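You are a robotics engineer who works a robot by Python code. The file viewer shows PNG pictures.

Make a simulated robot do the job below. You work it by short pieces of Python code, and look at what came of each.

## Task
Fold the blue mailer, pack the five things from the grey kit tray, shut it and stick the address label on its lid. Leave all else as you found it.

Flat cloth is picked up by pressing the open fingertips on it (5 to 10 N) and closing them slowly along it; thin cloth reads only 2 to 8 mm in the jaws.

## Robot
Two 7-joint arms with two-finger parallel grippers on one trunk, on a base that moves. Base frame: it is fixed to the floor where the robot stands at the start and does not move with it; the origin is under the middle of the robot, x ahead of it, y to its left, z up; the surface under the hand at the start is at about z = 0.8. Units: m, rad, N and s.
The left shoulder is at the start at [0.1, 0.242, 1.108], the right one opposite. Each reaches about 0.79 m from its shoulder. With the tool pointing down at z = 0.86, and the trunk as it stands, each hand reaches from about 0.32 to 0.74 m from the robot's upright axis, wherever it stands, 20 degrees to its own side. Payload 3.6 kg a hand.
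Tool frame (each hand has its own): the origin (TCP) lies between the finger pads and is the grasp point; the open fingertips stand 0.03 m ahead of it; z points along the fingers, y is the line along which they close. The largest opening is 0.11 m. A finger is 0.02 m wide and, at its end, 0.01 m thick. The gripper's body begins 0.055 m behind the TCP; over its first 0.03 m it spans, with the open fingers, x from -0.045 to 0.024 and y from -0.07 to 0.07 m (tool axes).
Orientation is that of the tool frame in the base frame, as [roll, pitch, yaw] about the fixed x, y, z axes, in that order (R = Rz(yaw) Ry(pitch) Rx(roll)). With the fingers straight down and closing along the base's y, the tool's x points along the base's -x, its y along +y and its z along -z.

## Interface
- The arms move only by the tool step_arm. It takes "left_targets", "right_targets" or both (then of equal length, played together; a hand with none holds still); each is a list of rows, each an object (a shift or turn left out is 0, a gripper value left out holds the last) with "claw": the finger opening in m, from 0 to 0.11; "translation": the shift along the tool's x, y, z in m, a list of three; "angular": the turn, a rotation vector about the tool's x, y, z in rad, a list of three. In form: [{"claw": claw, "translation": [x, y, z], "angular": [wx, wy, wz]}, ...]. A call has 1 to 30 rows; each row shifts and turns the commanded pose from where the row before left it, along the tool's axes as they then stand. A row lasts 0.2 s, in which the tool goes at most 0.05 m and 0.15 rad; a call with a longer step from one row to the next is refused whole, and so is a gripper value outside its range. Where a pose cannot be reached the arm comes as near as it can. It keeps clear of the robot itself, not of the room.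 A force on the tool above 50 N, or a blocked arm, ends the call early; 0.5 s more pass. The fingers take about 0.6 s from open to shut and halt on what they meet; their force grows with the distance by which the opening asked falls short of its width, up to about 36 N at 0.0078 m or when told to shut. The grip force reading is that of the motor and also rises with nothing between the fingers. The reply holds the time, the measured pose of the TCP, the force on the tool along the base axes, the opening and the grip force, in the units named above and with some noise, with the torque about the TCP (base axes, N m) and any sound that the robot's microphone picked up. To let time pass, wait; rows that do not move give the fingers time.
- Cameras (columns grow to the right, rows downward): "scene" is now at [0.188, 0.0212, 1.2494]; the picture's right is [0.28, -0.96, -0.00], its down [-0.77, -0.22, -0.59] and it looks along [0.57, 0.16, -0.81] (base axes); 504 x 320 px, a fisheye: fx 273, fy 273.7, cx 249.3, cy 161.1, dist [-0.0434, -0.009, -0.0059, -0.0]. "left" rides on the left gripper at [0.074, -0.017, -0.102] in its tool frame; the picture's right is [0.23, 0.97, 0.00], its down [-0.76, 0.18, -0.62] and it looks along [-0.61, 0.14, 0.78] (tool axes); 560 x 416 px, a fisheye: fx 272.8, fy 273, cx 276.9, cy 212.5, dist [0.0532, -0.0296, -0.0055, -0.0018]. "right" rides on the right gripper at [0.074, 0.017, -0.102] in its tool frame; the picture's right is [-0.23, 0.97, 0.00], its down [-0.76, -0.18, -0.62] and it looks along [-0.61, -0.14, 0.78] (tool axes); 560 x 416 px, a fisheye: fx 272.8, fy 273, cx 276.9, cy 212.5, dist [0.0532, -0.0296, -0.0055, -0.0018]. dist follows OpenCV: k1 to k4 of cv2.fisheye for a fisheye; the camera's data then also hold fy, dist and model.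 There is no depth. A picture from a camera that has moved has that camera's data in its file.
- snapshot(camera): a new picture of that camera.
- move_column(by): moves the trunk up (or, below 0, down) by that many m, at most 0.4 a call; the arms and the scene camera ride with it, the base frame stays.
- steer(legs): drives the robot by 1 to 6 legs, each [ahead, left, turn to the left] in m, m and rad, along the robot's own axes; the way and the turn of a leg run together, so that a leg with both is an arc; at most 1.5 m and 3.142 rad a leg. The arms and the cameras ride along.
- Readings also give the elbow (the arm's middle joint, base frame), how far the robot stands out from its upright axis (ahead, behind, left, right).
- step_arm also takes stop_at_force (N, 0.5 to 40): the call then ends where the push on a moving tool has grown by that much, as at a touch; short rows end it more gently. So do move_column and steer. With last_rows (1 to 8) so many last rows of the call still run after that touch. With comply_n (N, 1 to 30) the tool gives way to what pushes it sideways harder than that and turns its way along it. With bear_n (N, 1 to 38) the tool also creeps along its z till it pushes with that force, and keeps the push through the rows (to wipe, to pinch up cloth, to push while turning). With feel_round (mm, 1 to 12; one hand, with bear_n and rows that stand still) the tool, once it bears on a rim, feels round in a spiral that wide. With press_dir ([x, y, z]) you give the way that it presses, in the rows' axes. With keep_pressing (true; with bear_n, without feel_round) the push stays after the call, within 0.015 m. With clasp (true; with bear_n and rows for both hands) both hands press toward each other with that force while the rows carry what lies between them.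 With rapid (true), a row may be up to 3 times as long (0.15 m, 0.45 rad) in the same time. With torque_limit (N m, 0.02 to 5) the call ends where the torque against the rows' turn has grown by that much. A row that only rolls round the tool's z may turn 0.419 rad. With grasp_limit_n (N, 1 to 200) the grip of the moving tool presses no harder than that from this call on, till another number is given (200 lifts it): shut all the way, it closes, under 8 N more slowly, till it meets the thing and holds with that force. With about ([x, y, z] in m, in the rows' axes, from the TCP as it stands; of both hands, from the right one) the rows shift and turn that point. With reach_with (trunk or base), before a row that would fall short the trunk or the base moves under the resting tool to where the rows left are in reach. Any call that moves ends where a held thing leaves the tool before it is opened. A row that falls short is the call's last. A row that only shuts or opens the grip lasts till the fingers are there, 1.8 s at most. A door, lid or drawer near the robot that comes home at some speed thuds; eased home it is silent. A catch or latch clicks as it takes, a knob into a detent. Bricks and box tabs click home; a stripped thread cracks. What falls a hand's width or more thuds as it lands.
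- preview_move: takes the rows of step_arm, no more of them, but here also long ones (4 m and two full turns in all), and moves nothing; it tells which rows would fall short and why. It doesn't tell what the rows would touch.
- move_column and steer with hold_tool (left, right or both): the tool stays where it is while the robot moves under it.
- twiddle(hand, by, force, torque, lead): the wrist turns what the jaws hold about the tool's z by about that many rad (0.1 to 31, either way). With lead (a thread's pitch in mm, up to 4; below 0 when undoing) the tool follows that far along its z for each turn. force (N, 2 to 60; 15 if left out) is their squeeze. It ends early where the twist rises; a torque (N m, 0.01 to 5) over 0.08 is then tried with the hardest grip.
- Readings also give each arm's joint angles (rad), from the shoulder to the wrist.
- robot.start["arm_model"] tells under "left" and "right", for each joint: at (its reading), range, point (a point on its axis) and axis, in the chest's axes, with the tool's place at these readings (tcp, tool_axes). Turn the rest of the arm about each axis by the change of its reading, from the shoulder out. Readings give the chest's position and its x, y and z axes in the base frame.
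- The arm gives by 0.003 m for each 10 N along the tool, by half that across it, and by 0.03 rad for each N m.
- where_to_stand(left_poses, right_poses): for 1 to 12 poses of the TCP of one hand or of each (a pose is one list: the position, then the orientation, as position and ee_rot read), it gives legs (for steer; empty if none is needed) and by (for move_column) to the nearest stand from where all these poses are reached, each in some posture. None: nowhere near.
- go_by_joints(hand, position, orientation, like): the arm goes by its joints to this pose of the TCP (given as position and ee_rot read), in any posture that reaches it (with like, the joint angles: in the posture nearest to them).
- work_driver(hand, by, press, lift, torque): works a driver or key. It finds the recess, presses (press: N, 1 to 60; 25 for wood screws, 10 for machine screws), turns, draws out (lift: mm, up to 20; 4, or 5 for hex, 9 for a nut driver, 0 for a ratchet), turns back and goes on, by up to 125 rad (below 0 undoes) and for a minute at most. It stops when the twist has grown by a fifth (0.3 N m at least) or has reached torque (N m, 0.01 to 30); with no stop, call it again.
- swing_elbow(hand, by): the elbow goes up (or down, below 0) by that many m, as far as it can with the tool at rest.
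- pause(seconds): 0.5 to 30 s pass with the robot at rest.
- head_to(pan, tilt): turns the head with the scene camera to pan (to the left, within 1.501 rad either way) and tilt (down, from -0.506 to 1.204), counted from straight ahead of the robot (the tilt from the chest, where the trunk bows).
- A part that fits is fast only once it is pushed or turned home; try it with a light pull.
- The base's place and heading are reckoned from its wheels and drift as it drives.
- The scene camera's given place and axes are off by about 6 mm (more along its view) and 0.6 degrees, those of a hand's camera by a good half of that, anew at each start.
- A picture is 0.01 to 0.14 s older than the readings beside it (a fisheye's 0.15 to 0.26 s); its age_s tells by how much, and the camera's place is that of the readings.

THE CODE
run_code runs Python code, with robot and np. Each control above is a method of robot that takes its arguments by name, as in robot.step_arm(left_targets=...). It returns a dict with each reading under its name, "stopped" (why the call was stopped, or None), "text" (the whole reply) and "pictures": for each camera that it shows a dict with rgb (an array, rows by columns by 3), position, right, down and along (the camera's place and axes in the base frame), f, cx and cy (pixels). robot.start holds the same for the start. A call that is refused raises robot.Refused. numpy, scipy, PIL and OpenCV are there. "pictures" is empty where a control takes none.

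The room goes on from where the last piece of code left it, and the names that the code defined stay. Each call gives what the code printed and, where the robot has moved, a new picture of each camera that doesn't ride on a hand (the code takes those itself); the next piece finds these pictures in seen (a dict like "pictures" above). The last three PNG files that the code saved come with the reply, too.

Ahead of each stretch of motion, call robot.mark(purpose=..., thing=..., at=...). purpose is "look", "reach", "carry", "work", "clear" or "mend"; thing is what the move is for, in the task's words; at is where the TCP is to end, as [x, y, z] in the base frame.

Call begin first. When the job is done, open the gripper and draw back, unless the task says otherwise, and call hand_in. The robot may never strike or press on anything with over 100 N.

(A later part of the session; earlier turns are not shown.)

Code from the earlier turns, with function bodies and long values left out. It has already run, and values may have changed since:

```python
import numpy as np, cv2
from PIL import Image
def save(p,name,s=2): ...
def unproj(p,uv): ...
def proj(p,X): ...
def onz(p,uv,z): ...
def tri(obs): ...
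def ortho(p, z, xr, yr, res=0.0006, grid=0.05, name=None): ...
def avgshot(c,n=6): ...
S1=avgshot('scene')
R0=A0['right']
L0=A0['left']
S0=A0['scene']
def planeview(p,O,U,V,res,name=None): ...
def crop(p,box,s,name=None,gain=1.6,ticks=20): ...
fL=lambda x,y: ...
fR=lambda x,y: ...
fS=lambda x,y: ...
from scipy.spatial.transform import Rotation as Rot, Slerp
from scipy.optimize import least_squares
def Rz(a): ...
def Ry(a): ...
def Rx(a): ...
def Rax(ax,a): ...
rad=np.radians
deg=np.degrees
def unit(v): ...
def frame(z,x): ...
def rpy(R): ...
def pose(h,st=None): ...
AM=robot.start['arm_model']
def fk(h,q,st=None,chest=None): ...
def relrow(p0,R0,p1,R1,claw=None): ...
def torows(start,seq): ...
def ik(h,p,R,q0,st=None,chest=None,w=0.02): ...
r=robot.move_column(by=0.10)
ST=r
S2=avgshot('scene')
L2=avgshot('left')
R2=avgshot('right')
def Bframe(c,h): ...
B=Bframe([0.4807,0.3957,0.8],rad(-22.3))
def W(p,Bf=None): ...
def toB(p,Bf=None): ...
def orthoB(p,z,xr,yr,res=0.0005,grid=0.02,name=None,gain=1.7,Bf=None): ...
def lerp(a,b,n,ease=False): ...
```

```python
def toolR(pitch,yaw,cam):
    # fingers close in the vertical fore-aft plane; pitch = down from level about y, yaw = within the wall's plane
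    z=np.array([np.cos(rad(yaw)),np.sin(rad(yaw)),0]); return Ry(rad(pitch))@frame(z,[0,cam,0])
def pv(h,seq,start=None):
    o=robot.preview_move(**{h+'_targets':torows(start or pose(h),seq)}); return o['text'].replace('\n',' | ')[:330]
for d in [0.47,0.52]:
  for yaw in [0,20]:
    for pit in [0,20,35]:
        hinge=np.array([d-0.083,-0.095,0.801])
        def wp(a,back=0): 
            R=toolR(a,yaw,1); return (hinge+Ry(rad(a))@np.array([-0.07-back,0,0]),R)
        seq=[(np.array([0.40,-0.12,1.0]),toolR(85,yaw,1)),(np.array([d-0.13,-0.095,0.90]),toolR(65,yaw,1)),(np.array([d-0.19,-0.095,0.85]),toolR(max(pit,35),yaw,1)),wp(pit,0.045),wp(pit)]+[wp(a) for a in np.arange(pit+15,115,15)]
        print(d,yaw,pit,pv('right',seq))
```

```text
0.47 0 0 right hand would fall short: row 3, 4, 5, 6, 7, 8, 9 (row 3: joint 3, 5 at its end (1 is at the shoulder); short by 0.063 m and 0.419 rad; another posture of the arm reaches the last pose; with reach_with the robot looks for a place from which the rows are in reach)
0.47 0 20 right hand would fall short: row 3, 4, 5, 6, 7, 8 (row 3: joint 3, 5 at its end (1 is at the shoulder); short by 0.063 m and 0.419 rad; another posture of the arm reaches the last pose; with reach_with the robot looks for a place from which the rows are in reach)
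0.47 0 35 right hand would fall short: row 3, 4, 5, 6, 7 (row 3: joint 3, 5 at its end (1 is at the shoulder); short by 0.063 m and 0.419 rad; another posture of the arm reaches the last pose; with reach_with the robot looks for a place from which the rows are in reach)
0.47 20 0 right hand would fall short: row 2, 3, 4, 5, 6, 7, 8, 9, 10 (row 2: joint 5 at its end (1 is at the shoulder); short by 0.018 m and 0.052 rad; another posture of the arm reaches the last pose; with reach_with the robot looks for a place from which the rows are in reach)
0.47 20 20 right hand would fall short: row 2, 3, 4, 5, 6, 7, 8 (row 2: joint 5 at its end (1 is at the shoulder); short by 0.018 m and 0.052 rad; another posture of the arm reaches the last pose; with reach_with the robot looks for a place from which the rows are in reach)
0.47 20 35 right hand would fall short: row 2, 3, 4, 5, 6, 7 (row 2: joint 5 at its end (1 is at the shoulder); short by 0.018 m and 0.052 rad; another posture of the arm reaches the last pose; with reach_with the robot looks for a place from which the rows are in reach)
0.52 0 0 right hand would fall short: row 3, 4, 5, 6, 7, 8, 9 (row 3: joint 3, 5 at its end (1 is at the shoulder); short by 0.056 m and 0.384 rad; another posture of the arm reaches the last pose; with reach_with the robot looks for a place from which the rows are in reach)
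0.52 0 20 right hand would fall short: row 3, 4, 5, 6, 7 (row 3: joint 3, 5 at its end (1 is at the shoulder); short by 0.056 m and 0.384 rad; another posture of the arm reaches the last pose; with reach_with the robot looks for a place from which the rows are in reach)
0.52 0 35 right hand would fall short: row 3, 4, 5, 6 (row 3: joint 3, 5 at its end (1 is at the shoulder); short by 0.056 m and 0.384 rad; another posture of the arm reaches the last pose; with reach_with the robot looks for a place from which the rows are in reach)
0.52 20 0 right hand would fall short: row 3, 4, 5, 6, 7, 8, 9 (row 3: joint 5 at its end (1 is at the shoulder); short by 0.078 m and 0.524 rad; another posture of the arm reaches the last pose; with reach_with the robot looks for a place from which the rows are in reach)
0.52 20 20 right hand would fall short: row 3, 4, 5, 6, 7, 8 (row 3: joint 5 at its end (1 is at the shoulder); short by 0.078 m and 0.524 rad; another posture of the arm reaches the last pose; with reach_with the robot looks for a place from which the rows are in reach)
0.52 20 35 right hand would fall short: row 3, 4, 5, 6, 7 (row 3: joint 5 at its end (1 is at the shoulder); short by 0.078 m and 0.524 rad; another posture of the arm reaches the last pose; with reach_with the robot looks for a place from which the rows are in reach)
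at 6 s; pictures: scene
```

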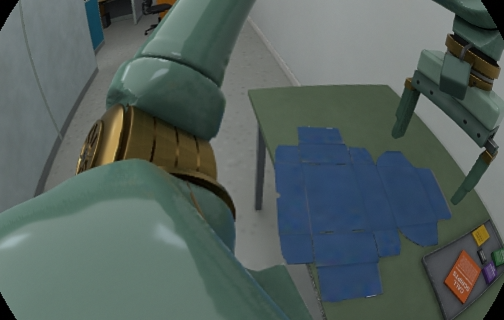

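```python
rng=np.random.default_rng(0)
def allik(h,p,R,n=40,st=None):
    rg=np.array(AM[h]['range']); out=[]
    for i in range(n):
        q,e1,e2=ik(h,p,R,rng.uniform(rg[:,0],rg[:,1]),st,w=0.01)
        if e1<1e-3 and e2<5e-3: out.append(q)
    return sorted(out,key=lambda q:(q[5]>0,q[2]))
d=0.47
for h,y,cam in [('left',-0.04,-1),('left',-0.04,1)]:
  for yaw in [0,-20]:
    for pit in [0,20]:
        hinge=np.array([d-0.083,y,0.801])
        def wp(a,back=0): 
            R=toolR(a,yaw,cam); return (hinge+Ry(rad(a))@np.array([-0.08-back,0,0]),R)
        seq=[(np.array([0.40,0.08,1.0]),toolR(85,yaw,cam)),(np.array([d-0.13,y,0.90]),toolR(65,yaw,cam)),(np.array([d-0.19,y,0.85]),toolR(max(pit,35),yaw,cam)),wp(pit,0.035),wp(pit)]+[wp(a) for a in np.arange(pit+15,115,15)]
        print(h,cam,yaw,pit,pv(h,seq))
for name,p,R in [('vert',np.array([0.387,-0.095,0.87]),toolR(90,0,1)),('level',np.array([0.317,-0.095,0.801]),toolR(0,15,1))]:
    print(name)
    for q in allik('right',p,R,30): print(q,fk('right',q)[2][3])
```

```text
left -1 0 0 left hand would fall short: row 2, 3, 4, 5, 6, 7, 8, 9, 10, 11 (row 2: joint 3, 7 at its end (1 is at the shoulder); short by 0.165 m and 0.349 rad; another posture of the arm reaches the last pose; with reach_with the robot looks for a place from which the rows are in reach)
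left -1 0 20 left hand would fall short: row 2, 3, 4, 5, 6, 7, 8, 9, 10 (row 2: joint 3, 7 at its end (1 is at the shoulder); short by 0.165 m and 0.349 rad; another posture of the arm reaches the last pose; with reach_with the robot looks for a place from which the rows are in reach)
left -1 -20 0 left hand would fall short: row 2, 3, 4, 5, 6, 7, 8, 9, 10, 11 (row 2: joint 3, 7 at its end (1 is at the shoulder); short by 0.158 m and 0.332 rad; another posture of the arm reaches the last pose; with reach_with the robot looks for a place from which the rows are in reach)
left -1 -20 20 left hand would fall short: row 2, 3, 4, 5, 6, 7, 8, 9, 10 (row 2: joint 3, 7 at its end (1 is at the shoulder); short by 0.158 m and 0.332 rad; another posture of the arm reaches the last pose; with reach_with the robot looks for a place from which the rows are in reach)
left 1 0 0 left hand would fall short: row 3, 4, 5, 6, 7, 8, 9 (row 3: the arm would meet the robot's body; short by 0.07 m and 0.471 rad; another posture of the arm reaches the last pose; with reach_with the robot looks for a place from which the rows are in reach)
left 1 0 20 left hand would fall short: row 3, 4, 5, 6, 7 (row 3: the arm would meet the robot's body; short by 0.07 m and 0.471 rad; another posture of the arm reaches the last pose; with reach_with the robot looks for a place from which the rows are in reach)
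left 1 -20 0 left hand would fall short: row 3, 4, 5, 6, 7, 8, 9 (row 3: the arm would meet the robot's body; short by 0.066 m and 0.436 rad; another posture of the arm reaches the last pose; with reach_with the robot looks for a place from which the rows are in reach)
left 1 -20 20 left hand would fall short: row 3, 4, 5, 6, 7 (row 3: the arm would meet the robot's body; short by 0.066 m and 0.436 rad; another posture of the arm reaches the last pose; with reach_with the robot looks for a place from which the rows are in reach)
vert
[ 0.7273  0.377  -0.9441  1.9578  1.7709 -2.5417 -2.5761] [ 0.2488 -0.3343  0.9735]
[ 1.9584  0.2336 -2.4094  1.9583 -1.8384  0.8881 -0.1775] [ 0.369  -0.2946  1.269 ]
[ 1.1793  0.5327 -1.4783  1.9582 -2.6658  1.9161 -0.7855] [ 0.3135 -0.3748  1.0723]
[ 1.0467  0.513  -1.3245  1.9582 -2.829   2.0751 -0.9318] [ 0.2975 -0.3698  1.0429]
[ 1.0392  0.5113 -1.3157  1.9582 -2.8391  2.0845 -0.941 ] [ 0.2965 -0.3694  1.0413]
[ 1.0306  0.5093 -1.3057  1.9582 -2.8506  2.0951 -0.9515] [ 0.2954 -0.3689  1.0394]
[ 0.721   0.3729 -0.9366  1.958   2.8623  2.5534 -1.4837] [ 0.2476 -0.3331  0.9722]
[ 0.721   0.3729 -0.9366  1.958   2.8623  2.5534 -1.4837] [ 0.2476 -0.3331  0.9722]
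level
[ 0.7196  0.5003 -2.1463  1.7674 -0.5357 -2.0503 -1.9452] [ 0.2123 -0.3696  0.9647]
[ 0.3723  0.6065 -1.6782  1.7676 -1.001  -1.5967 -2.2336] [ 0.1292 -0.3954  0.9449]
[ 0.3424  0.6087 -1.639   1.7676 -1.0341 -1.5625 -2.2497] [ 0.1223 -0.3959  0.9436]
[-0.5024  0.0645 -0.3734  1.7675 -2.8261 -0.504  -1.78  ] [-0.0958 -0.2508  0.9419]
[-0.5066  0.0538 -0.3628  1.7674 -2.8623 -0.5016 -1.7516] [-0.0969 -0.2477  0.9425]
[-0.5066  0.0538 -0.3628  1.7674 -2.8623 -0.5016 -1.7516] [-0.0969 -0.2477  0.9425]
[-0.567  -0.1763 -0.1519  1.7673  2.7303 -0.5638 -1.1649] [-0.1079 -0.1822  0.9562]
[-0.5792 -0.4014  0.0479  1.7672  2.3336 -0.7661 -0.7919] [-0.0987 -0.1206  0.9723]
[-0.5792 -0.4014  0.0479  1.7672  2.3336 -0.7661 -0.7919] [-0.0987 -0.1206  0.9723]
[ 0.5178  0.5816 -1.8703  1.7672  1.2138  1.77   -0.0954] [ 0.1631 -0.3895  0.9519]
[ 0.3377  0.6089 -1.633   1.7672  1.1855  1.5573 -0.027 ] [ 0.1212 -0.396   0.9434]
[ 0.0523  0.5789 -1.2576  1.7672  1.1062  1.2366  0.0965] [ 0.0543 -0.3889  0.934 ]
[-0.0169  0.5569 -1.1644  1.7672  1.0762  1.1557  0.1349] [ 0.0373 -0.3836  0.9325]
[-0.0788  0.5314 -1.0797  1.7672  1.0433  1.081   0.1746] [ 0.0218 -0.3773  0.9314]
[-0.2751  0.4022 -0.7947  1.7672  0.8655  0.8199  0.3663] [-0.0308 -0.3443  0.9305]
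[-0.387   0.2774 -0.6105  1.7673  0.6391  0.6523  0.5869] [-0.0631 -0.3107  0.9332]
[-0.5069  0.0531 -0.3617  1.7674  0.0215  0.5015  1.1378] [-0.097  -0.2476  0.9425]
[-0.5793 -0.4014  0.0481  1.7676 -1.2061  0.766   1.9525] [-0.0987 -0.1207  0.9724]
at 6 s; pictures: scene
```

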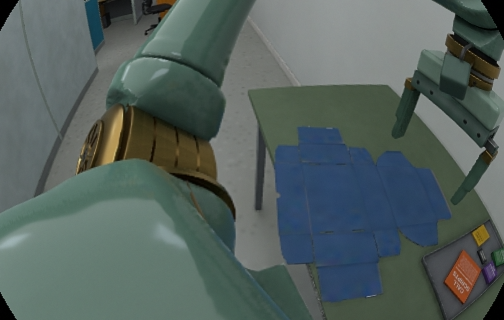

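```python
def P6(p,R): return [float(v) for v in np.r_[p,rpy(R)]]
for d in [0.46,0.49,0.52]:
  for yaw in [0,15,25]:
    for pit in [0,15]:
        hinge=np.array([d-0.083,-0.085,0.801])
        R=toolR(pit,yaw,-1); p=hinge+Ry(rad(pit))@np.array([-0.072,0,0])
        o=robot.where_to_stand(right_poses=[P6(p-0.055*R[:,2],R),P6(p,R)])
        print(d,yaw,pit,o['text'][:200].replace('\n',' | '))
```

```text
0.46 0 0 legs: [[0.0, 0.075, 0.0]] | by: 0.0
0.46 0 15 legs: [] | by: 0.1
0.46 15 0 legs: [] | by: 0.0
0.46 15 15 legs: [] | by: 0.0
0.46 25 0 legs: [] | by: 0.0
0.46 25 15 legs: [] | by: 0.0
0.49 0 0 legs: [] | by: 0.0
0.49 0 15 legs: [] | by: 0.1
0.49 15 0 legs: [] | by: 0.0
0.49 15 15 legs: [] | by: 0.0
0.49 25 0 legs: [] | by: 0.0
0.49 25 15 legs: [] | by: 0.0
0.52 0 0 legs: [] | by: 0.0
0.52 0 15 legs: [] | by: 0.0
0.52 15 0 legs: [] | by: 0.0
0.52 15 15 legs: [] | by: 0.0
0.52 25 0 legs: [] | by: 0.0
0.52 25 15 legs: [] | by: 0.0
at 6 s; pictures: scene
```

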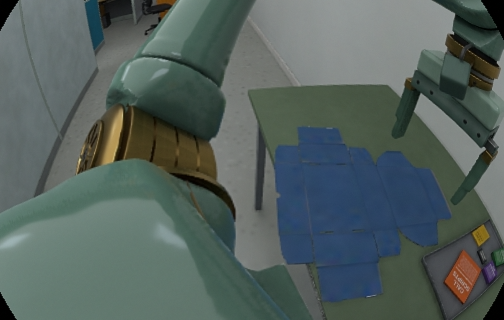

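```python
def leg_to(x,y,h,st=None):
    x0,y0,h0=(st or ST)['robot x, y, heading']; th=h-h0
    dsp=Rz(-h0)[:2,:2]@np.array([x-x0,y-y0]); k=(th/2)/np.sin(th/2) if abs(th)>1e-6 else 1
    v=Rz(-th/2)[:2,:2]@dsp*k; return [float(v[0]),float(v[1]),float(th)]
tgt=W([-0.485,0,0]); lg=leg_to(tgt[0],tgt[1],rad(-22.3)); print(lg)
robot.mark(purpose='reach',thing='blue mailer',at=list(W([-0.11,-0.17,0.375])))
r=robot.steer(legs=[lg]); print(r['stopped'],r['robot x, y, heading'])
r=robot.head_to(pan=0.0,tilt=0.95); ST=r; print(r['text'])
S3=avgshot('scene'); L3=avgshot('left'); R3=avgshot('right')
save(S3,'s.png',3); save(L3,'l.png',2); save(R3,'r.png',2)
```

```text
[-0.08188828492049045, 0.5803389723429511, -0.3882084231947355]
None [0.0289, 0.5867, -0.4]
time_s: 11.7
left_position: [0.4407, 0.6009, 1.2]
left_ee_rot: [-3.139, 0.0, 2.741]
left_wrist_force: [-1.0, -1.0, 0.6]
left_torque: [0.0, 0.0, -0.01]
left_finger_gap: 0.1099
left_grasp_force: 0.1
left_joint angles: [2.487, 0.757, -1.885, 2.053, 2.78, -1.88, 1.798]
left_elbow: [0.4227, 0.8911, 1.377]
right_position: [0.3062, 0.2807, 1.1764]
right_ee_rot: [-3.142, -0.004, 2.742]
right_wrist_force: [0.0, -0.2, -0.3]
right_torque: [0.02, -0.03, -0.02]
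right_finger_gap: 0.11
right_grasp_force: 0.0
right_joint angles: [2.159, 0.782, -1.566, 2.082, -1.831, 2.094, -2.527]
right_elbow: [0.1157, 0.0683, 1.3189]
trunk travel left (down, up): [-0.326, 0.437]
robot x, y, heading: [0.0288, 0.5865, -0.4]
stands out: [0.433, 0.293, 0.506, 0.502]
chest position: [0.0706, 0.5657, 1.2113]
chest axes: [[0.9137, -0.3864, -0.1257], [0.3895, 0.921, 0.0], [0.1158, -0.049, 0.9921]]
head pan, tilt: [-0.002, 0.948]
at 12 s; pictures: scene, s.png, l.png, r.png
```

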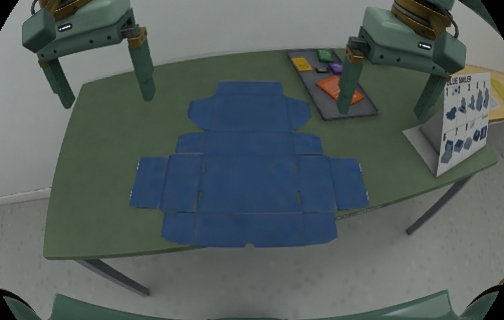

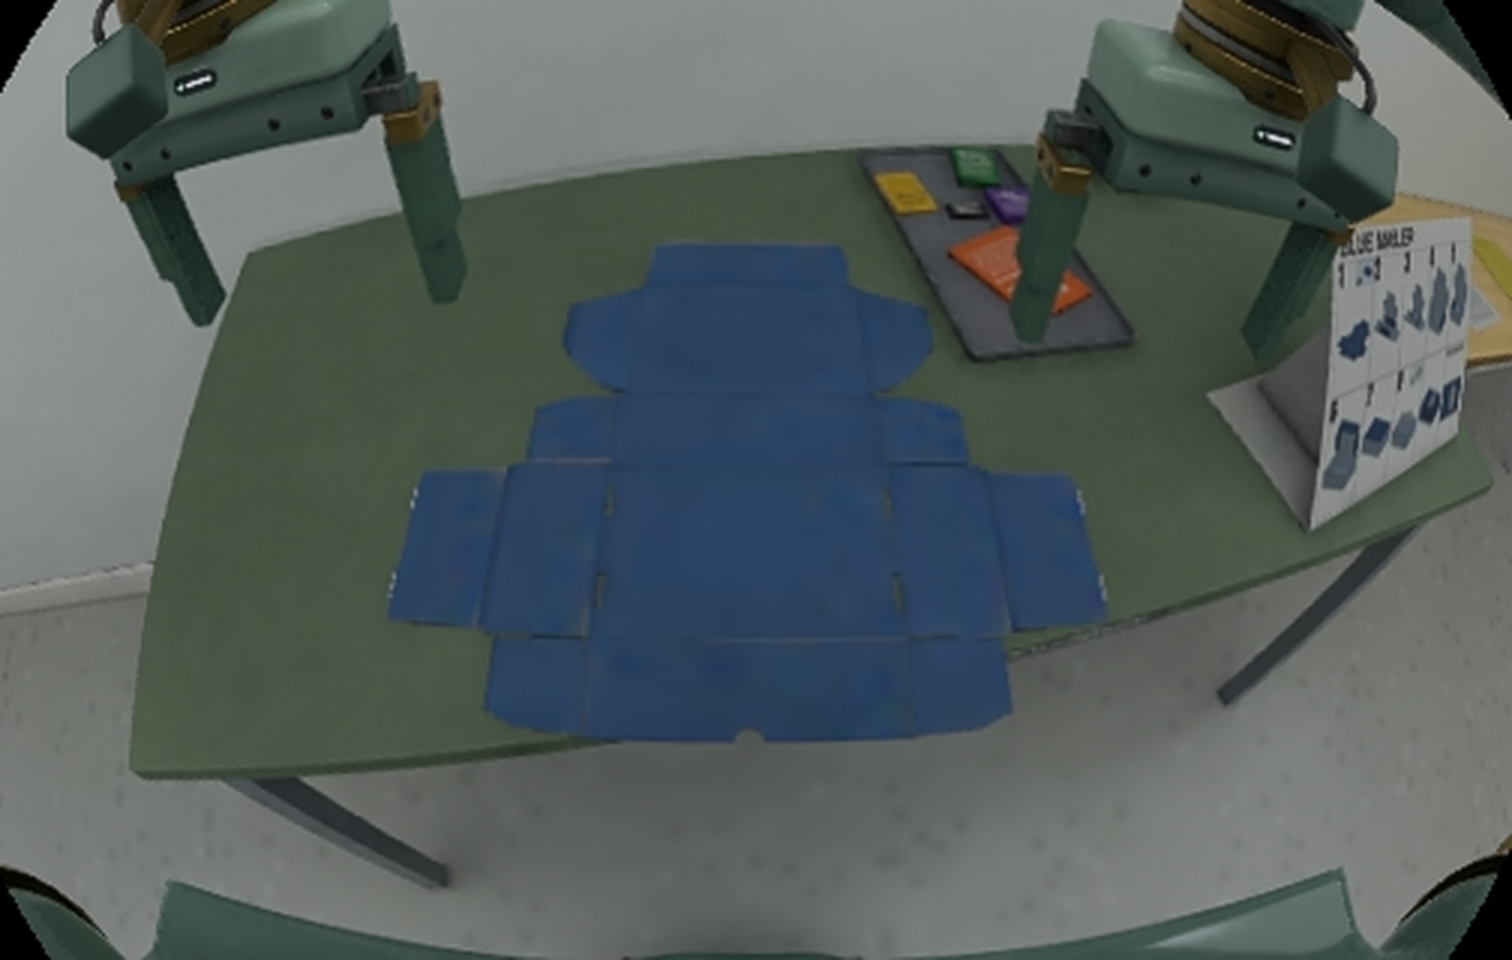

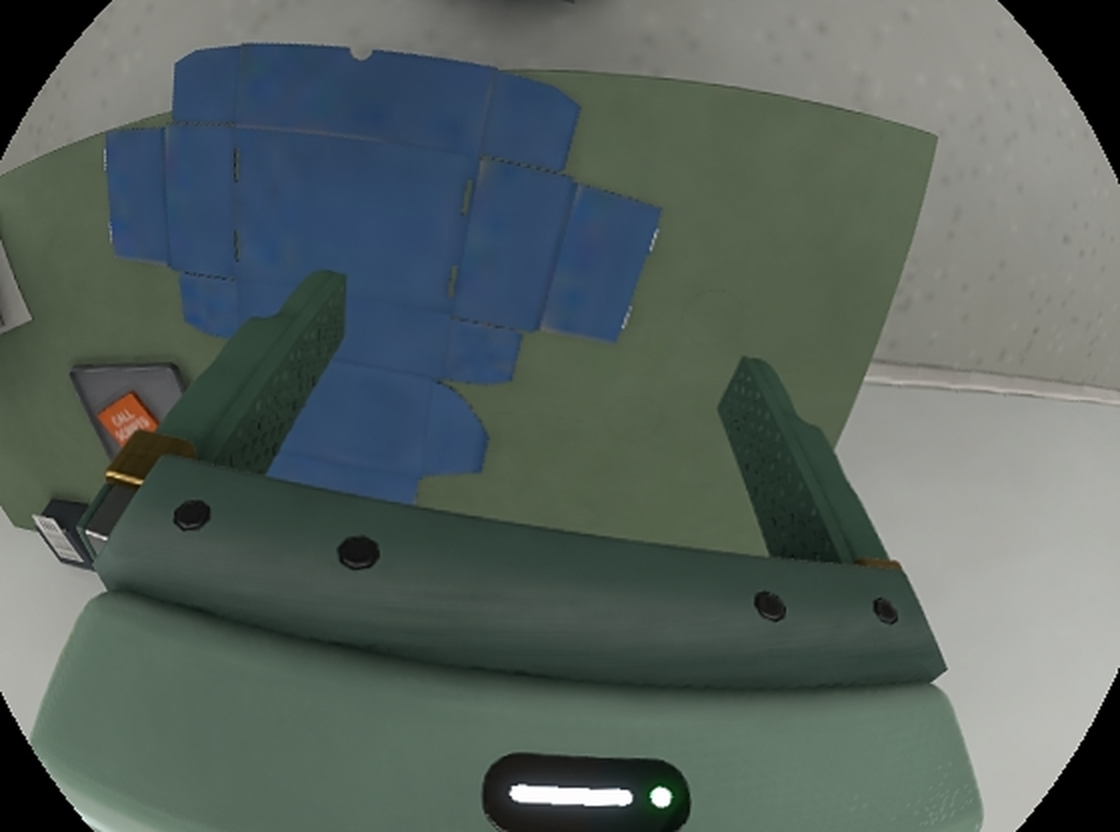

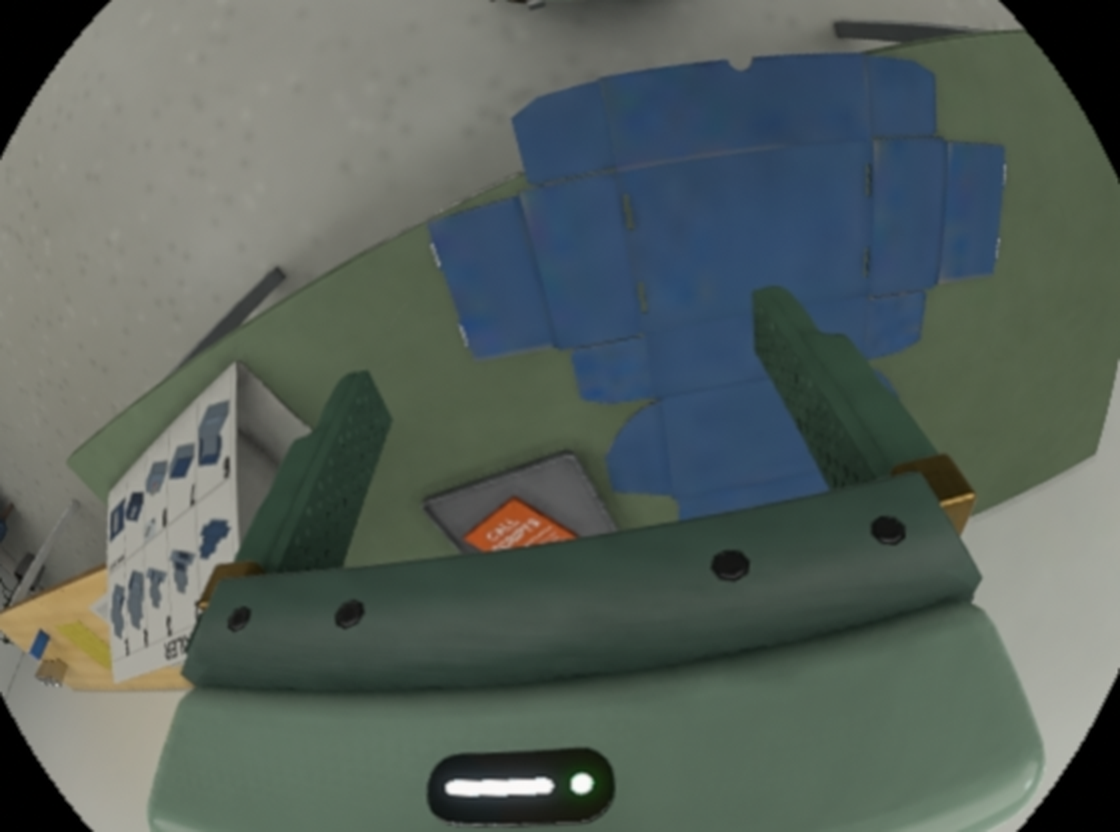

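```python
from scipy.ndimage import map_coordinates, gaussian_filter
def corr(p,c):
    # c: 6 mount corrections in camera axes
    A=np.stack([p['right'],p['down'],p['along']],1)
    U,_,Vt=np.linalg.svd(A); A=U@Vt
    q=dict(p); q['position']=p['position']+A@c[:3]; A2=A@Rot.from_rotvec(c[3:]).as_matrix()
    q['right'],q['down'],q['along']=A2.T; return q
def blue(p):
    im=p['rgb'].astype(float); return (im[...,2]-0.5*(im[...,0]+im[...,1]))
names=['Xf','Ye','Di','Yin','Yd','Yt','Xe']
d0=np.array([0.163,0.198,0.076,0.296,0.186,0.108,0.163])
def outline(dm):
    Xf,Ye,Di,Yin,Yd,Yt,Xe=dm; P=[];N=[]
    def seg(a,b,n,k):
        for t in np.linspace(0,1,k): P.append(np.r_[np.array(a)+(np.array(b)-np.array(a))*t,0]); N.append(np.r_[n,0])
    for s in [1,-1]:
        seg([-Xf,s*0.02],[-Xf,s*0.11],[-1,0],10)
        seg([-0.10,s*Ye],[-0.138,s*Ye],[0,s],6)
        seg([-Di,s*0.225],[-Di,s*0.285],[-1,0],7)
        seg([-0.018,s*Yin],[0.022,s*Yin],[0,s],7)
        seg([0.095,s*Ye],[0.138,s*Ye],[0,s],6)
        seg([0.25,s*Yd],[0.285,s*Yd],[0,s],5)
        seg([0.338,s*Yt],[0.378,s*Yt],[0,s],5)
        seg([Xe,s*0.155],[Xe,s*0.168],[1,0],2)
    return np.array(P),np.array(N)
views=[('scene',S0,0),('scene',S1,0),('scene',S2,0),('scene',S3,1),('left',L0,0),('left',L2,0),('left',L3,1),('right',R0,0),('right',R2,0),('right',R3,1)]
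ci={'scene':0,'left':1,'right':2}
def unpack(x):
    C=x[:18].reshape(3,6); z=x[18]; Bs=[Bframe([x[19],x[20],z],x[21]),Bframe([x[22],x[23],z],x[24])]; return C,Bs,x[25:]
x=np.r_[np.zeros(18),0.8,0.4807,0.3957,rad(-22.3),0.4807,0.3957,rad(-22.3),d0]
x0=x.copy()
def detect(x,rng_px):
    C,Bs,dm=unpack(x); P,N=outline(dm); obs=[]
    for vi,(c,p,k) in enumerate(views):
        q=corr(p,C[ci[c]]); bl=gaussian_filter(blue(p),0.6)
        u=proj(q,W(P,Bs[k])); Tg=np.cross(N,[0,0,1.]); tg=proj(q,W(P+0.002*Tg,Bs[k]))-u; tg/=np.linalg.norm(tg,axis=1)[:,None]+1e-9
        n=np.stack([tg[:,1],-tg[:,0]],1); n*=np.sign(np.sum(n*(proj(q,W(P+0.002*N,Bs[k]))-u),1))[:,None]
        s=np.arange(-rng_px-3,rng_px+3.01,0.25)
        for i in range(len(P)):
            if not(8<u[i,0]<bl.shape[1]-8 and 8<u[i,1]<bl.shape[0]-8): continue
            pr=map_coordinates(bl,[u[i,1]+s*n[i,1],u[i,0]+s*n[i,0]],order=1)
            lum=map_coordinates(p['rgb'][...,1].astype(float),[u[i,1]+s*n[i,1],u[i,0]+s*n[i,0]],order=1)
            a,b=pr[:6].mean(),pr[-6:].mean()
            if a<28 or b>3 or lum.min()<45: continue
            j=np.where((pr[:-1]>(a+b)/2)&(pr[1:]<=(a+b)/2))[0]
            if len(j)!=1: continue
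            j=j[0]; ss=s[j]+0.25*(pr[j]-(a+b)/2)/(pr[j]-pr[j+1])
            obs.append((vi,i,u[i]+ss*n[i],n[i]))
    return obs
def resid(x,obs):
    C,Bs,dm=unpack(x); P,N=outline(dm)
    U=[proj(corr(p,C[ci[c]]),W(P,Bs[k])) for c,p,k in views]
    r=np.array([(U[v][i]-uv)@n for v,i,uv,n in obs])/0.6
    sg=np.array([[.004,.004,.008,.007,.007,.007],[.002,.002,.004,.004,.004,.004],[.002,.002,.004,.004,.004,.004]])
    return np.r_[r,(C/sg).ravel(),(x[19:22]-x[22:25])/[0.01,0.01,0.02]]
for rp in [7,5,3,2]:
    obs=detect(x,rp); s=least_squares(resid,x,args=(obs,),loss='soft_l1',x_scale=0.001); x=s.x
    print(len(obs),np.std(s.fun[:len(obs)])*0.6)
C,Bs,dm=unpack(x); print(C); print(x[18:25],deg(x[[21,24]])); print(dict(zip(names,np.round(dm,4))))
cov=np.linalg.inv(s.jac.T@s.jac); print(np.sqrt(np.diag(cov))[18:])
for vi in range(len(views)):
    rr=[f*0.6 for f,o in zip(s.fun,obs) if o[0]==vi]; print(vi,len(rr),np.round(np.std(rr),2) if rr else None)
```

```text
669 0.5687789196027773
639 0.7884811520991986
684 0.46473972255784046
500 0.4665577135699698
[[-0.0018  0.0007 -0.0088  0.0104  0.014  -0.001 ]
 [-0.0028  0.0009  0.0011  0.0061  0.0046 -0.0004]
 [-0.0048 -0.0024 -0.0026  0.0061  0.0051  0.0004]]
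[ 0.8071  0.5525  0.3554 -0.392   0.5462  0.3562 -0.4047] [-22.4614 -23.1868]
{'Xf': np.float64(0.2454), 'Ye': np.float64(0.195), 'Di': np.float64(0.1587), 'Yin': np.float64(0.2924), 'Yd': np.float64(0.1791), 'Yt': np.float64(0.1045), 'Xe': np.float64(0.0745)}
[0.0034 0.0151 0.0066 0.003  0.0152 0.0065 0.003  0.0163 0.0008 0.0164 0.0012 0.0015 0.0011 0.0166]
0 65 0.49
1 12 0.54
2 66 0.37
3 68 0.43
4 58 0.46
5 60 0.53
6 60 0.29
7 23 0.47
8 27 0.54
9 61 0.45
at 12 s; pictures: none, as the robot has not moved
```

```python
def outline(dm):
    Xf,Ye,Di,Yin,Yd,Yt,Xe=dm; P=[];N=[]
    def seg(a,b,n,k):
        for t in np.linspace(0,1,k): P.append(np.r_[np.array(a)+(np.array(b)-np.array(a))*t,0]); N.append(np.r_[n,0])
    for s in [1,-1]:
        seg([-Xf,s*0.02],[-Xf,s*0.11],[-1,0],10)
        seg([-0.10,s*Ye],[-0.138,s*Ye],[0,s],6)
        seg([-Di,s*0.225],[-Di,s*0.285],[-1,0],7)
        if s==1: seg([Di,s*0.245],[Di,s*0.285],[1,0],5)
        seg([-0.018,s*Yin],[0.022,s*Yin],[0,s],7)
        seg([0.095,s*Ye],[0.138,s*Ye],[0,s],6)
        seg([0.25,s*Yd],[0.285,s*Yd],[0,s],5)
        seg([0.338,s*Yt],[0.378,s*Yt],[0,s],5)
        seg([Xe,s*0.15],[Xe,s*0.165],[1,0],3)
    return np.array(P),np.array(N)
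x=x0.copy()
for rp in [7,5,3,2.5,2]:
    obs=detect(x,rp); s=least_squares(resid,x,args=(obs,),loss='soft_l1',x_scale=0.001); x=s.x
    print(len(obs),np.std(s.fun[:len(obs)])*0.6)
C,Bs,dm=unpack(x); print(C); print(x[18:25],deg(x[[21,24]])); print(dict(zip(names,np.round(dm,4))))
cov=np.linalg.inv(s.jac.T@s.jac); print(np.sqrt(np.diag(cov))[18:])
for vi in range(len(views)):
    rr=[f*0.6 for f,o in zip(s.fun,obs) if o[0]==vi]; print(vi,len(rr),np.round(np.std(rr),2) if rr else None)
CAL={c:C[ci[c]].copy() for c in ci}; B=Bs[1]
orthoB(corr(L3,CAL['left']),0,(-0.2,0.2),(-0.32,0.32),name='a.png',grid=0.02,res=0.0004)
orthoB(corr(R3,CAL['right']),0,(-0.2,0.2),(-0.32,0.32),name='b.png',grid=0.02,res=0.0004)
orthoB(corr(S3,CAL['scene']),0,(-0.2,0.44),(-0.32,0.32),name='c.png',grid=0.02,res=0.0005)
```

```text
709 0.7839473602640471
747 0.6242416357434791
756 0.44362674067509594
756 0.39680792686334804
753 0.3580334334303033
[[-0.0011 -0.     -0.0084  0.0092  0.0144  0.001 ]
 [-0.0022  0.0001  0.0021  0.0028  0.0024  0.0001]
 [-0.0047 -0.0017 -0.0016  0.0065  0.0023  0.0016]]
[ 0.8032  0.4781  0.3891 -0.3948  0.4712  0.3875 -0.4076] [-22.6224 -23.3554]
{'Xf': np.float64(0.1627), 'Ye': np.float64(0.1965), 'Di': np.float64(0.0753), 'Yin': np.float64(0.293), 'Yd': np.float64(0.1848), 'Yt': np.float64(0.1067), 'Xe': np.float64(0.1602)}
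[0.0028 0.0016 0.0017 0.0026 0.0013 0.0013 0.0026 0.0005 0.0006 0.0003 0.0009 0.0006 0.0005 0.0006]
0 94 0.23
1 17 0.27
2 102 0.22
3 103 0.25
4 76 0.45
5 92 0.52
6 94 0.31
7 35 0.31
8 49 0.39
9 91 0.24
at 12 s; pictures: a.png, b.png, c.png
```

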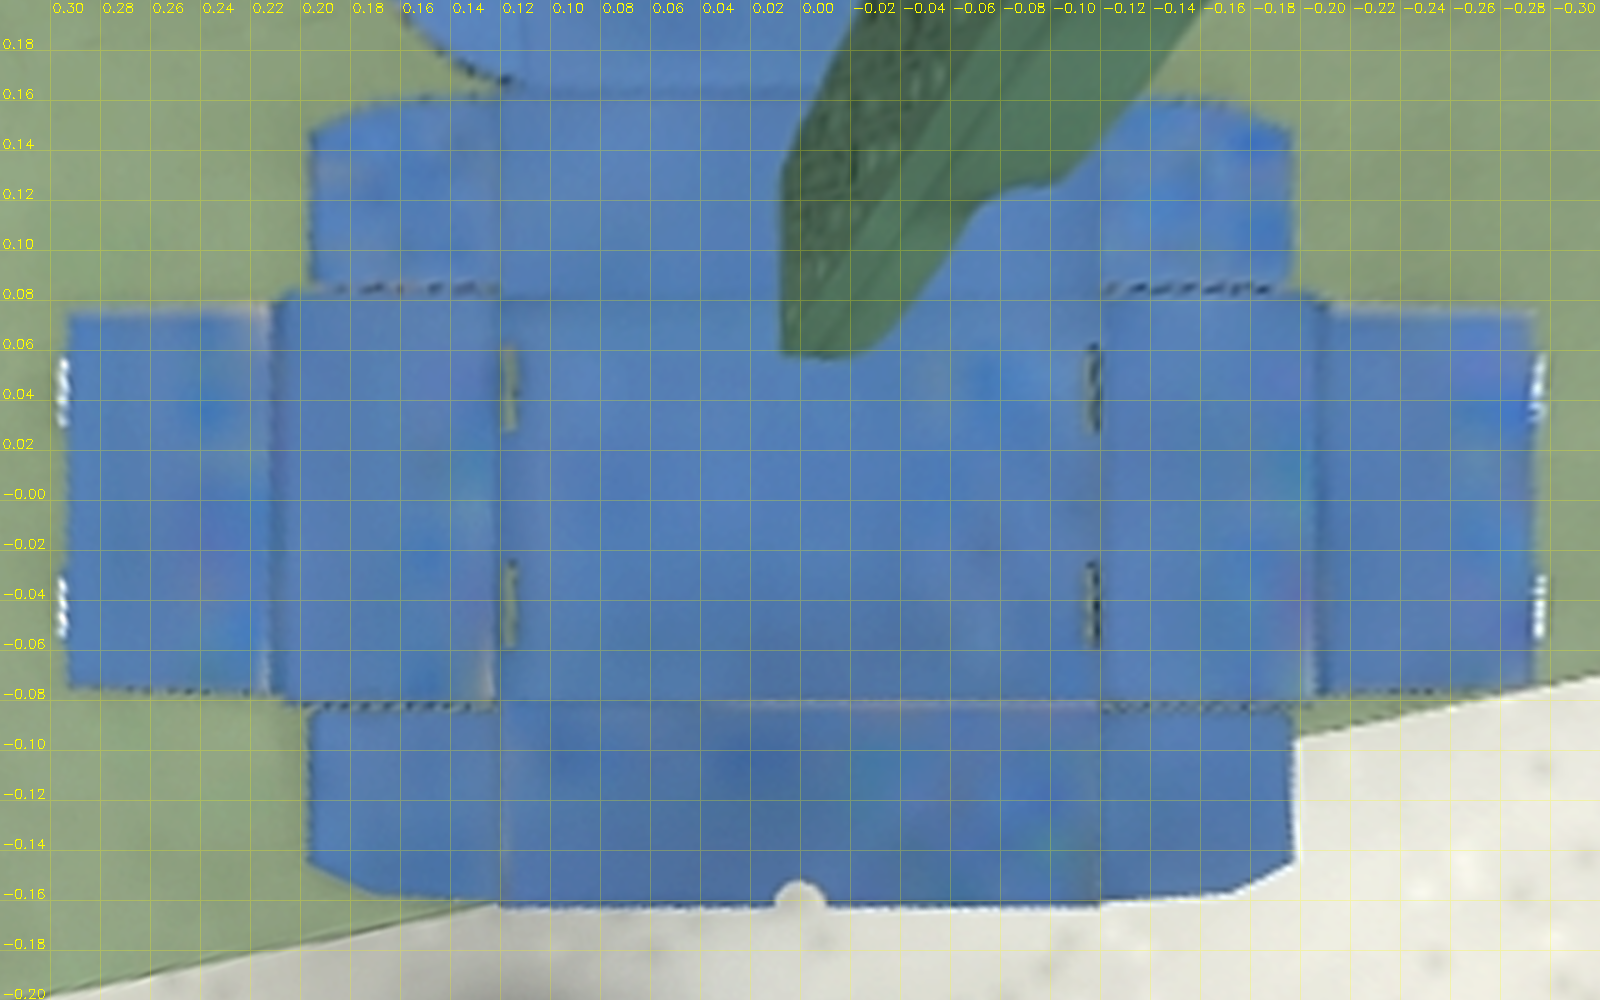

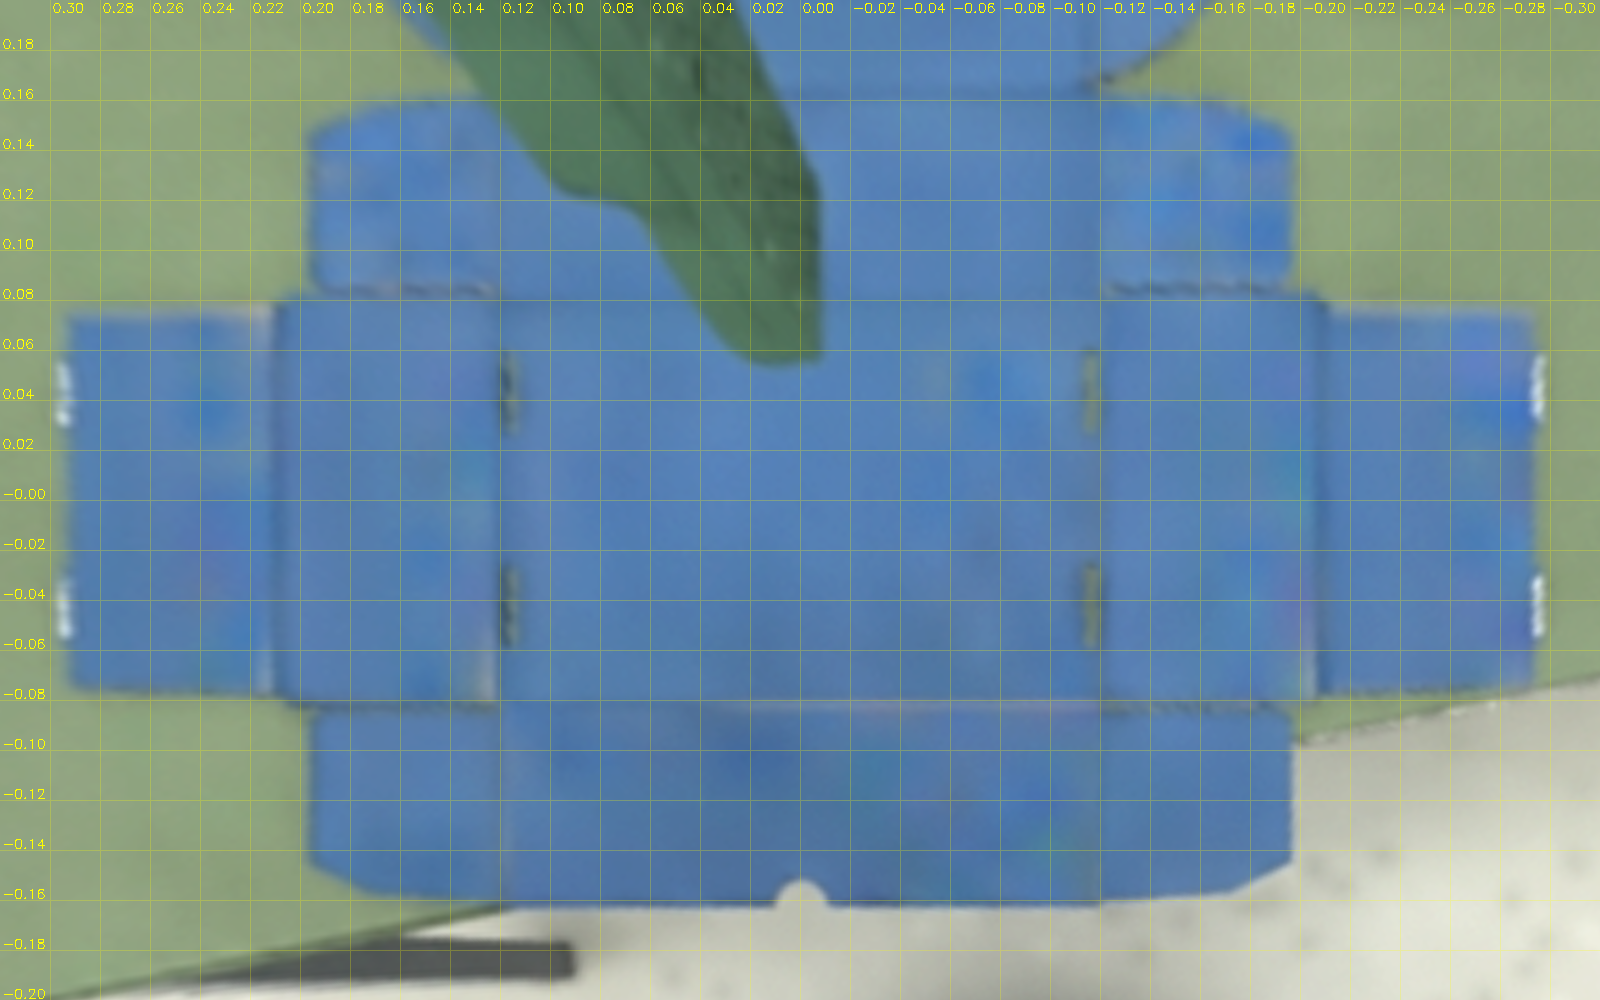

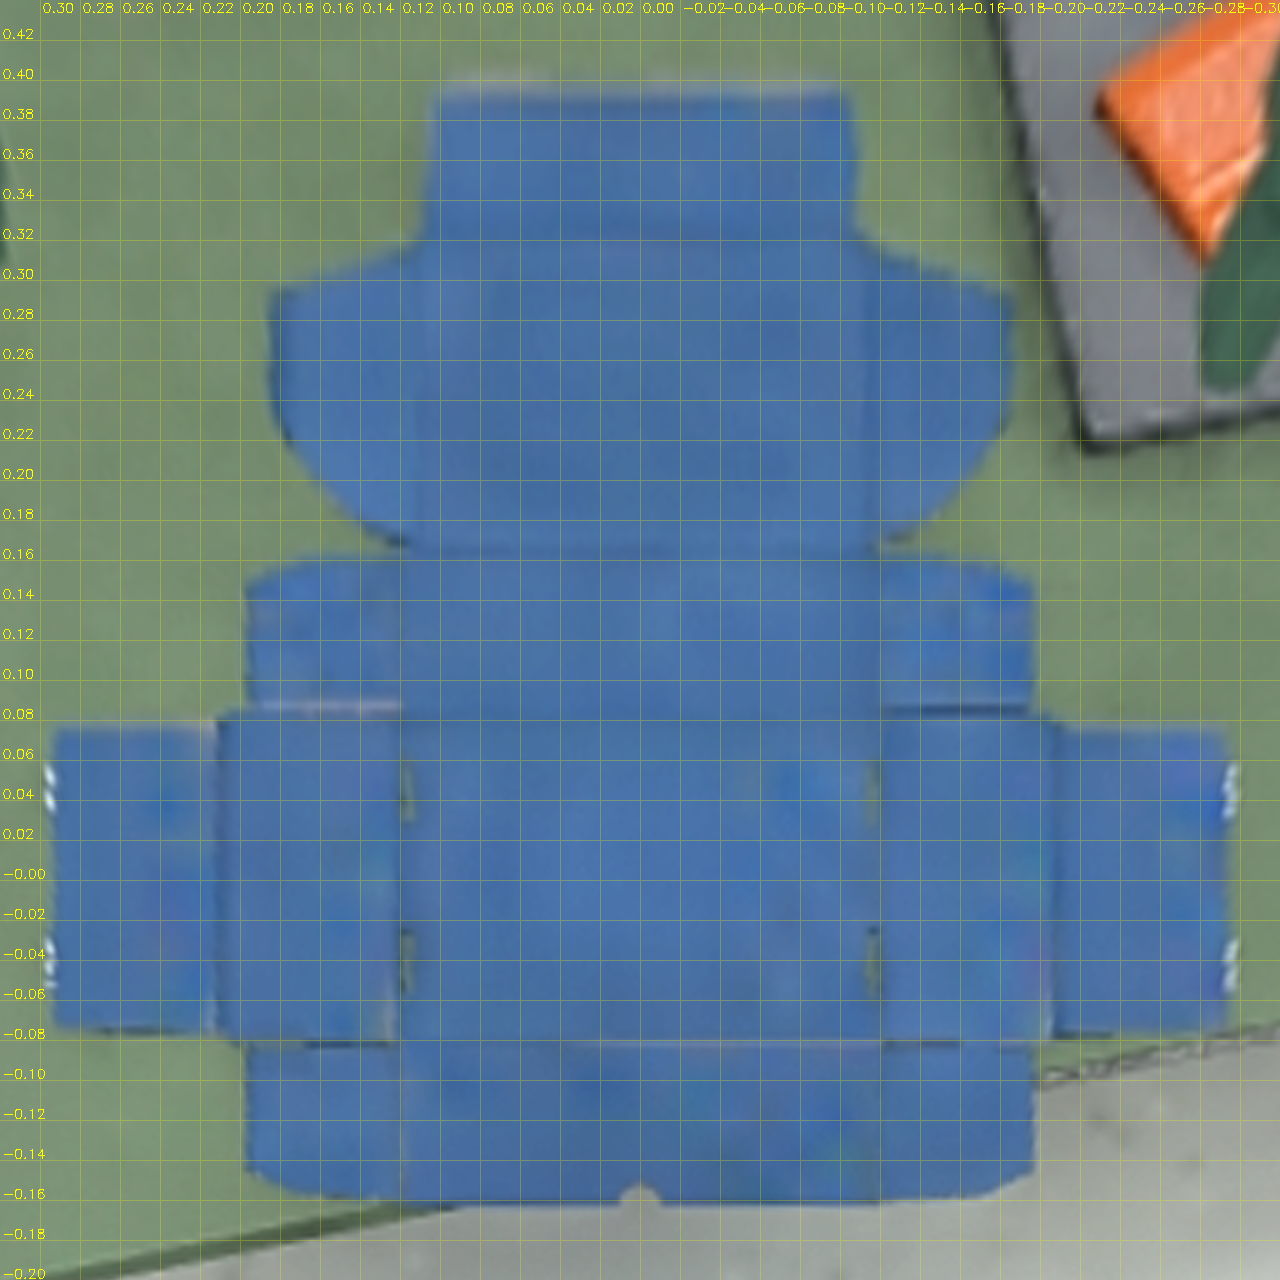

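```python
def boxedges(x,y,z):
    c=np.array([[a,b,d] for a in x for b in y for d in z]); E=[(0,1),(2,3),(4,5),(6,7),(0,2),(1,3),(4,6),(5,7),(0,4),(1,5),(2,6),(3,7)]
    return [(c[i],c[j]) for i,j in E]
def gripper_edges(h,gap):
    E=[]; sy=-1 if h=='left' else 1
    for s in [1,-1]:
        E+=boxedges((-0.01,0.01),(s*gap/2,s*(gap/2+0.01)),(0.0,0.03))
        E+=boxedges((-0.01,0.01),(s*gap/2,s*(gap/2+0.015)),(-0.055,0.0))
    E+=boxedges((-0.045,0.024),(-0.06,0.06),(-0.085,-0.055))
    E+=boxedges((-0.045,0.03),(-0.06,0.06),(-0.12,-0.085))
    E+=boxedges((0.06,0.10),(sy*0.017-0.017,sy*0.017+0.017),(-0.135,-0.095))
    return E
def draw(p,segs,s=3,box=None,name=None,col=(255,0,0),gain=1.5,im=None,ticks=0):
    box=box or (0,0,p['rgb'].shape[1],p['rgb'].shape[0])
    if im is None: im=crop(p,box,s,gain=gain,ticks=ticks)
    for a,b in segs:
        u=(proj(p,np.linspace(a,b,8))-box[:2])*s
        if np.abs(u).max()<8000: cv2.polylines(im,[np.round(u*16).astype(np.int32)],False,col,1,cv2.LINE_AA,4)
    if name: Image.fromarray(im).save(name)
    return im
def gsegs(h,st=None):
    st=st or ST; p,R=pose(h,st); return [(p+R@a,p+R@b) for a,b in gripper_edges(h,st[h+'_finger_gap'])]
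q=corr(S3,CAL['scene'])
a=draw(q,gsegs('left'),6,(10,0,170,125)); b=draw(q,gsegs('right'),6,(325,0,485,125))
Image.fromarray(np.hstack([a,b])).save('a.png')
a=draw(corr(L3,CAL['left']),gsegs('left'),3,(40,110,480,330),col=(255,0,0)); draw(L3,gsegs('left'),3,(40,110,480,330),col=(255,255,0),im=a)
b=draw(corr(R3,CAL['right']),gsegs('right'),3,(70,110,510,330)); draw(R3,gsegs('right'),3,(70,110,510,330),col=(255,255,0),im=b)
Image.fromarray(np.vstack([a,b])).save('b.png')
def WR(R): return B[1]@R
Rg=toolR(0,15,-1); pg=np.array([-0.157,-0.0928,-0.001])
pre=pg-0.05*Rg[:,2]
for like in [[0.37,0.61,-1.68,1.77,-1.0,-1.6,0.9],[0.6,0.55,-2.0,1.77,-0.7,-1.9,1.1]]:
    q1,e1,e2=ik('right',W(pre),WR(Rg),like); print(q1,e1,e2)
    q0=np.array(ST['right_joint angles'])
    for t in np.linspace(0,1,11):
        p,R,pts_,_=fk('right',q0+(q1-q0)*t); print(round(t,1),toB(p),R[:,2]@B[1],toB(pts_[3]))
```

```text
[ 0.2975  0.6589 -1.7005  1.8142 -1.0454 -1.6713  0.9396] 1.4872838948397645e-12 8.73231022860375e-12
0.0 [-0.1086 -0.164   0.3721] [-0.003  -0.0006 -1.    ] [-0.1995 -0.4343  0.514 ]
0.1 [-0.0816 -0.1199  0.3147] [-0.0223  0.2228 -0.9746] [-0.1808 -0.4312  0.4723]
0.2 [-0.0683 -0.0732  0.2633] [-0.0474  0.4604 -0.8864] [-0.1702 -0.4281  0.4275]
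0.3 [-0.0633 -0.0307  0.2207] [-0.044   0.6772 -0.7344] [-0.1682 -0.425   0.381 ]
0.4 [-0.0618  0.0017  0.1855] [ 0.0171  0.8413 -0.5403] [-0.175  -0.422   0.3346]
0.5 [-0.0617  0.0192  0.1537] [ 0.1466  0.9286 -0.3406] [-0.1905 -0.419   0.2898]
0.6 [-0.0649  0.0197  0.121 ] [ 0.3319  0.9272 -0.1729] [-0.2144 -0.4161  0.2484]
0.7 [-0.0762  0.0035  0.0857] [ 0.541   0.8387 -0.0618] [-0.2459 -0.4132  0.2119]
0.8 [-0.1015 -0.0265  0.0495] [ 0.7345  0.6784 -0.01  ] [-0.284  -0.4103  0.1817]
0.9 [-0.1445 -0.0651  0.0182] [0.8807 0.4736 0.0008] [-0.3274 -0.4074  0.159 ]
1.0 [-0.2053 -0.1057 -0.001 ] [0.9659 0.2588 0.    ] [-0.3746 -0.4046  0.1448]
[ 0.5424  0.5992 -2.0233  1.8141 -0.7447 -1.9754  1.1049] 1.0111207427186611e-10 7.546794178625553e-10
0.0 [-0.1086 -0.164   0.3721] [-0.003  -0.0006 -1.    ] [-0.1995 -0.4343  0.514 ]
0.1 [-0.0831 -0.1174  0.3138] [-0.0297  0.2253 -0.9738] [-0.1812 -0.4297  0.4775]
0.2 [-0.0716 -0.0681  0.2625] [-0.0616  0.4686 -0.8812] [-0.1691 -0.4252  0.438 ]
0.3 [-0.0672 -0.0237  0.2206] [-0.0576  0.6893 -0.7222] [-0.1639 -0.4207  0.3964]
0.4 [-0.0644  0.009   0.186 ] [ 0.0149  0.8515 -0.5241] [-0.1658 -0.4162  0.3541]
0.5 [-0.0613  0.0252  0.1534] [ 0.1632  0.9298 -0.3298] [-0.175  -0.4118  0.3122]
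0.6 [-0.0616  0.0227  0.1183] [ 0.3658  0.9135 -0.178 ] [-0.1913 -0.4074  0.272 ]
0.7 [-0.0717  0.0028  0.0799] [ 0.5812  0.8091 -0.0864] [-0.2143 -0.4031  0.2348]
0.8 [-0.0979 -0.03    0.0423] [ 0.767   0.6399 -0.0456] [-0.2436 -0.3988  0.2016]
0.9 [-0.1431 -0.0689  0.0129] [ 0.8964  0.4423 -0.0273] [-0.2783 -0.3945  0.1736]
1.0 [-0.2053 -0.1057 -0.001 ] [0.9659 0.2588 0.    ] [-0.3176 -0.3903  0.1516]
at 12 s; pictures: a.png, b.png
```

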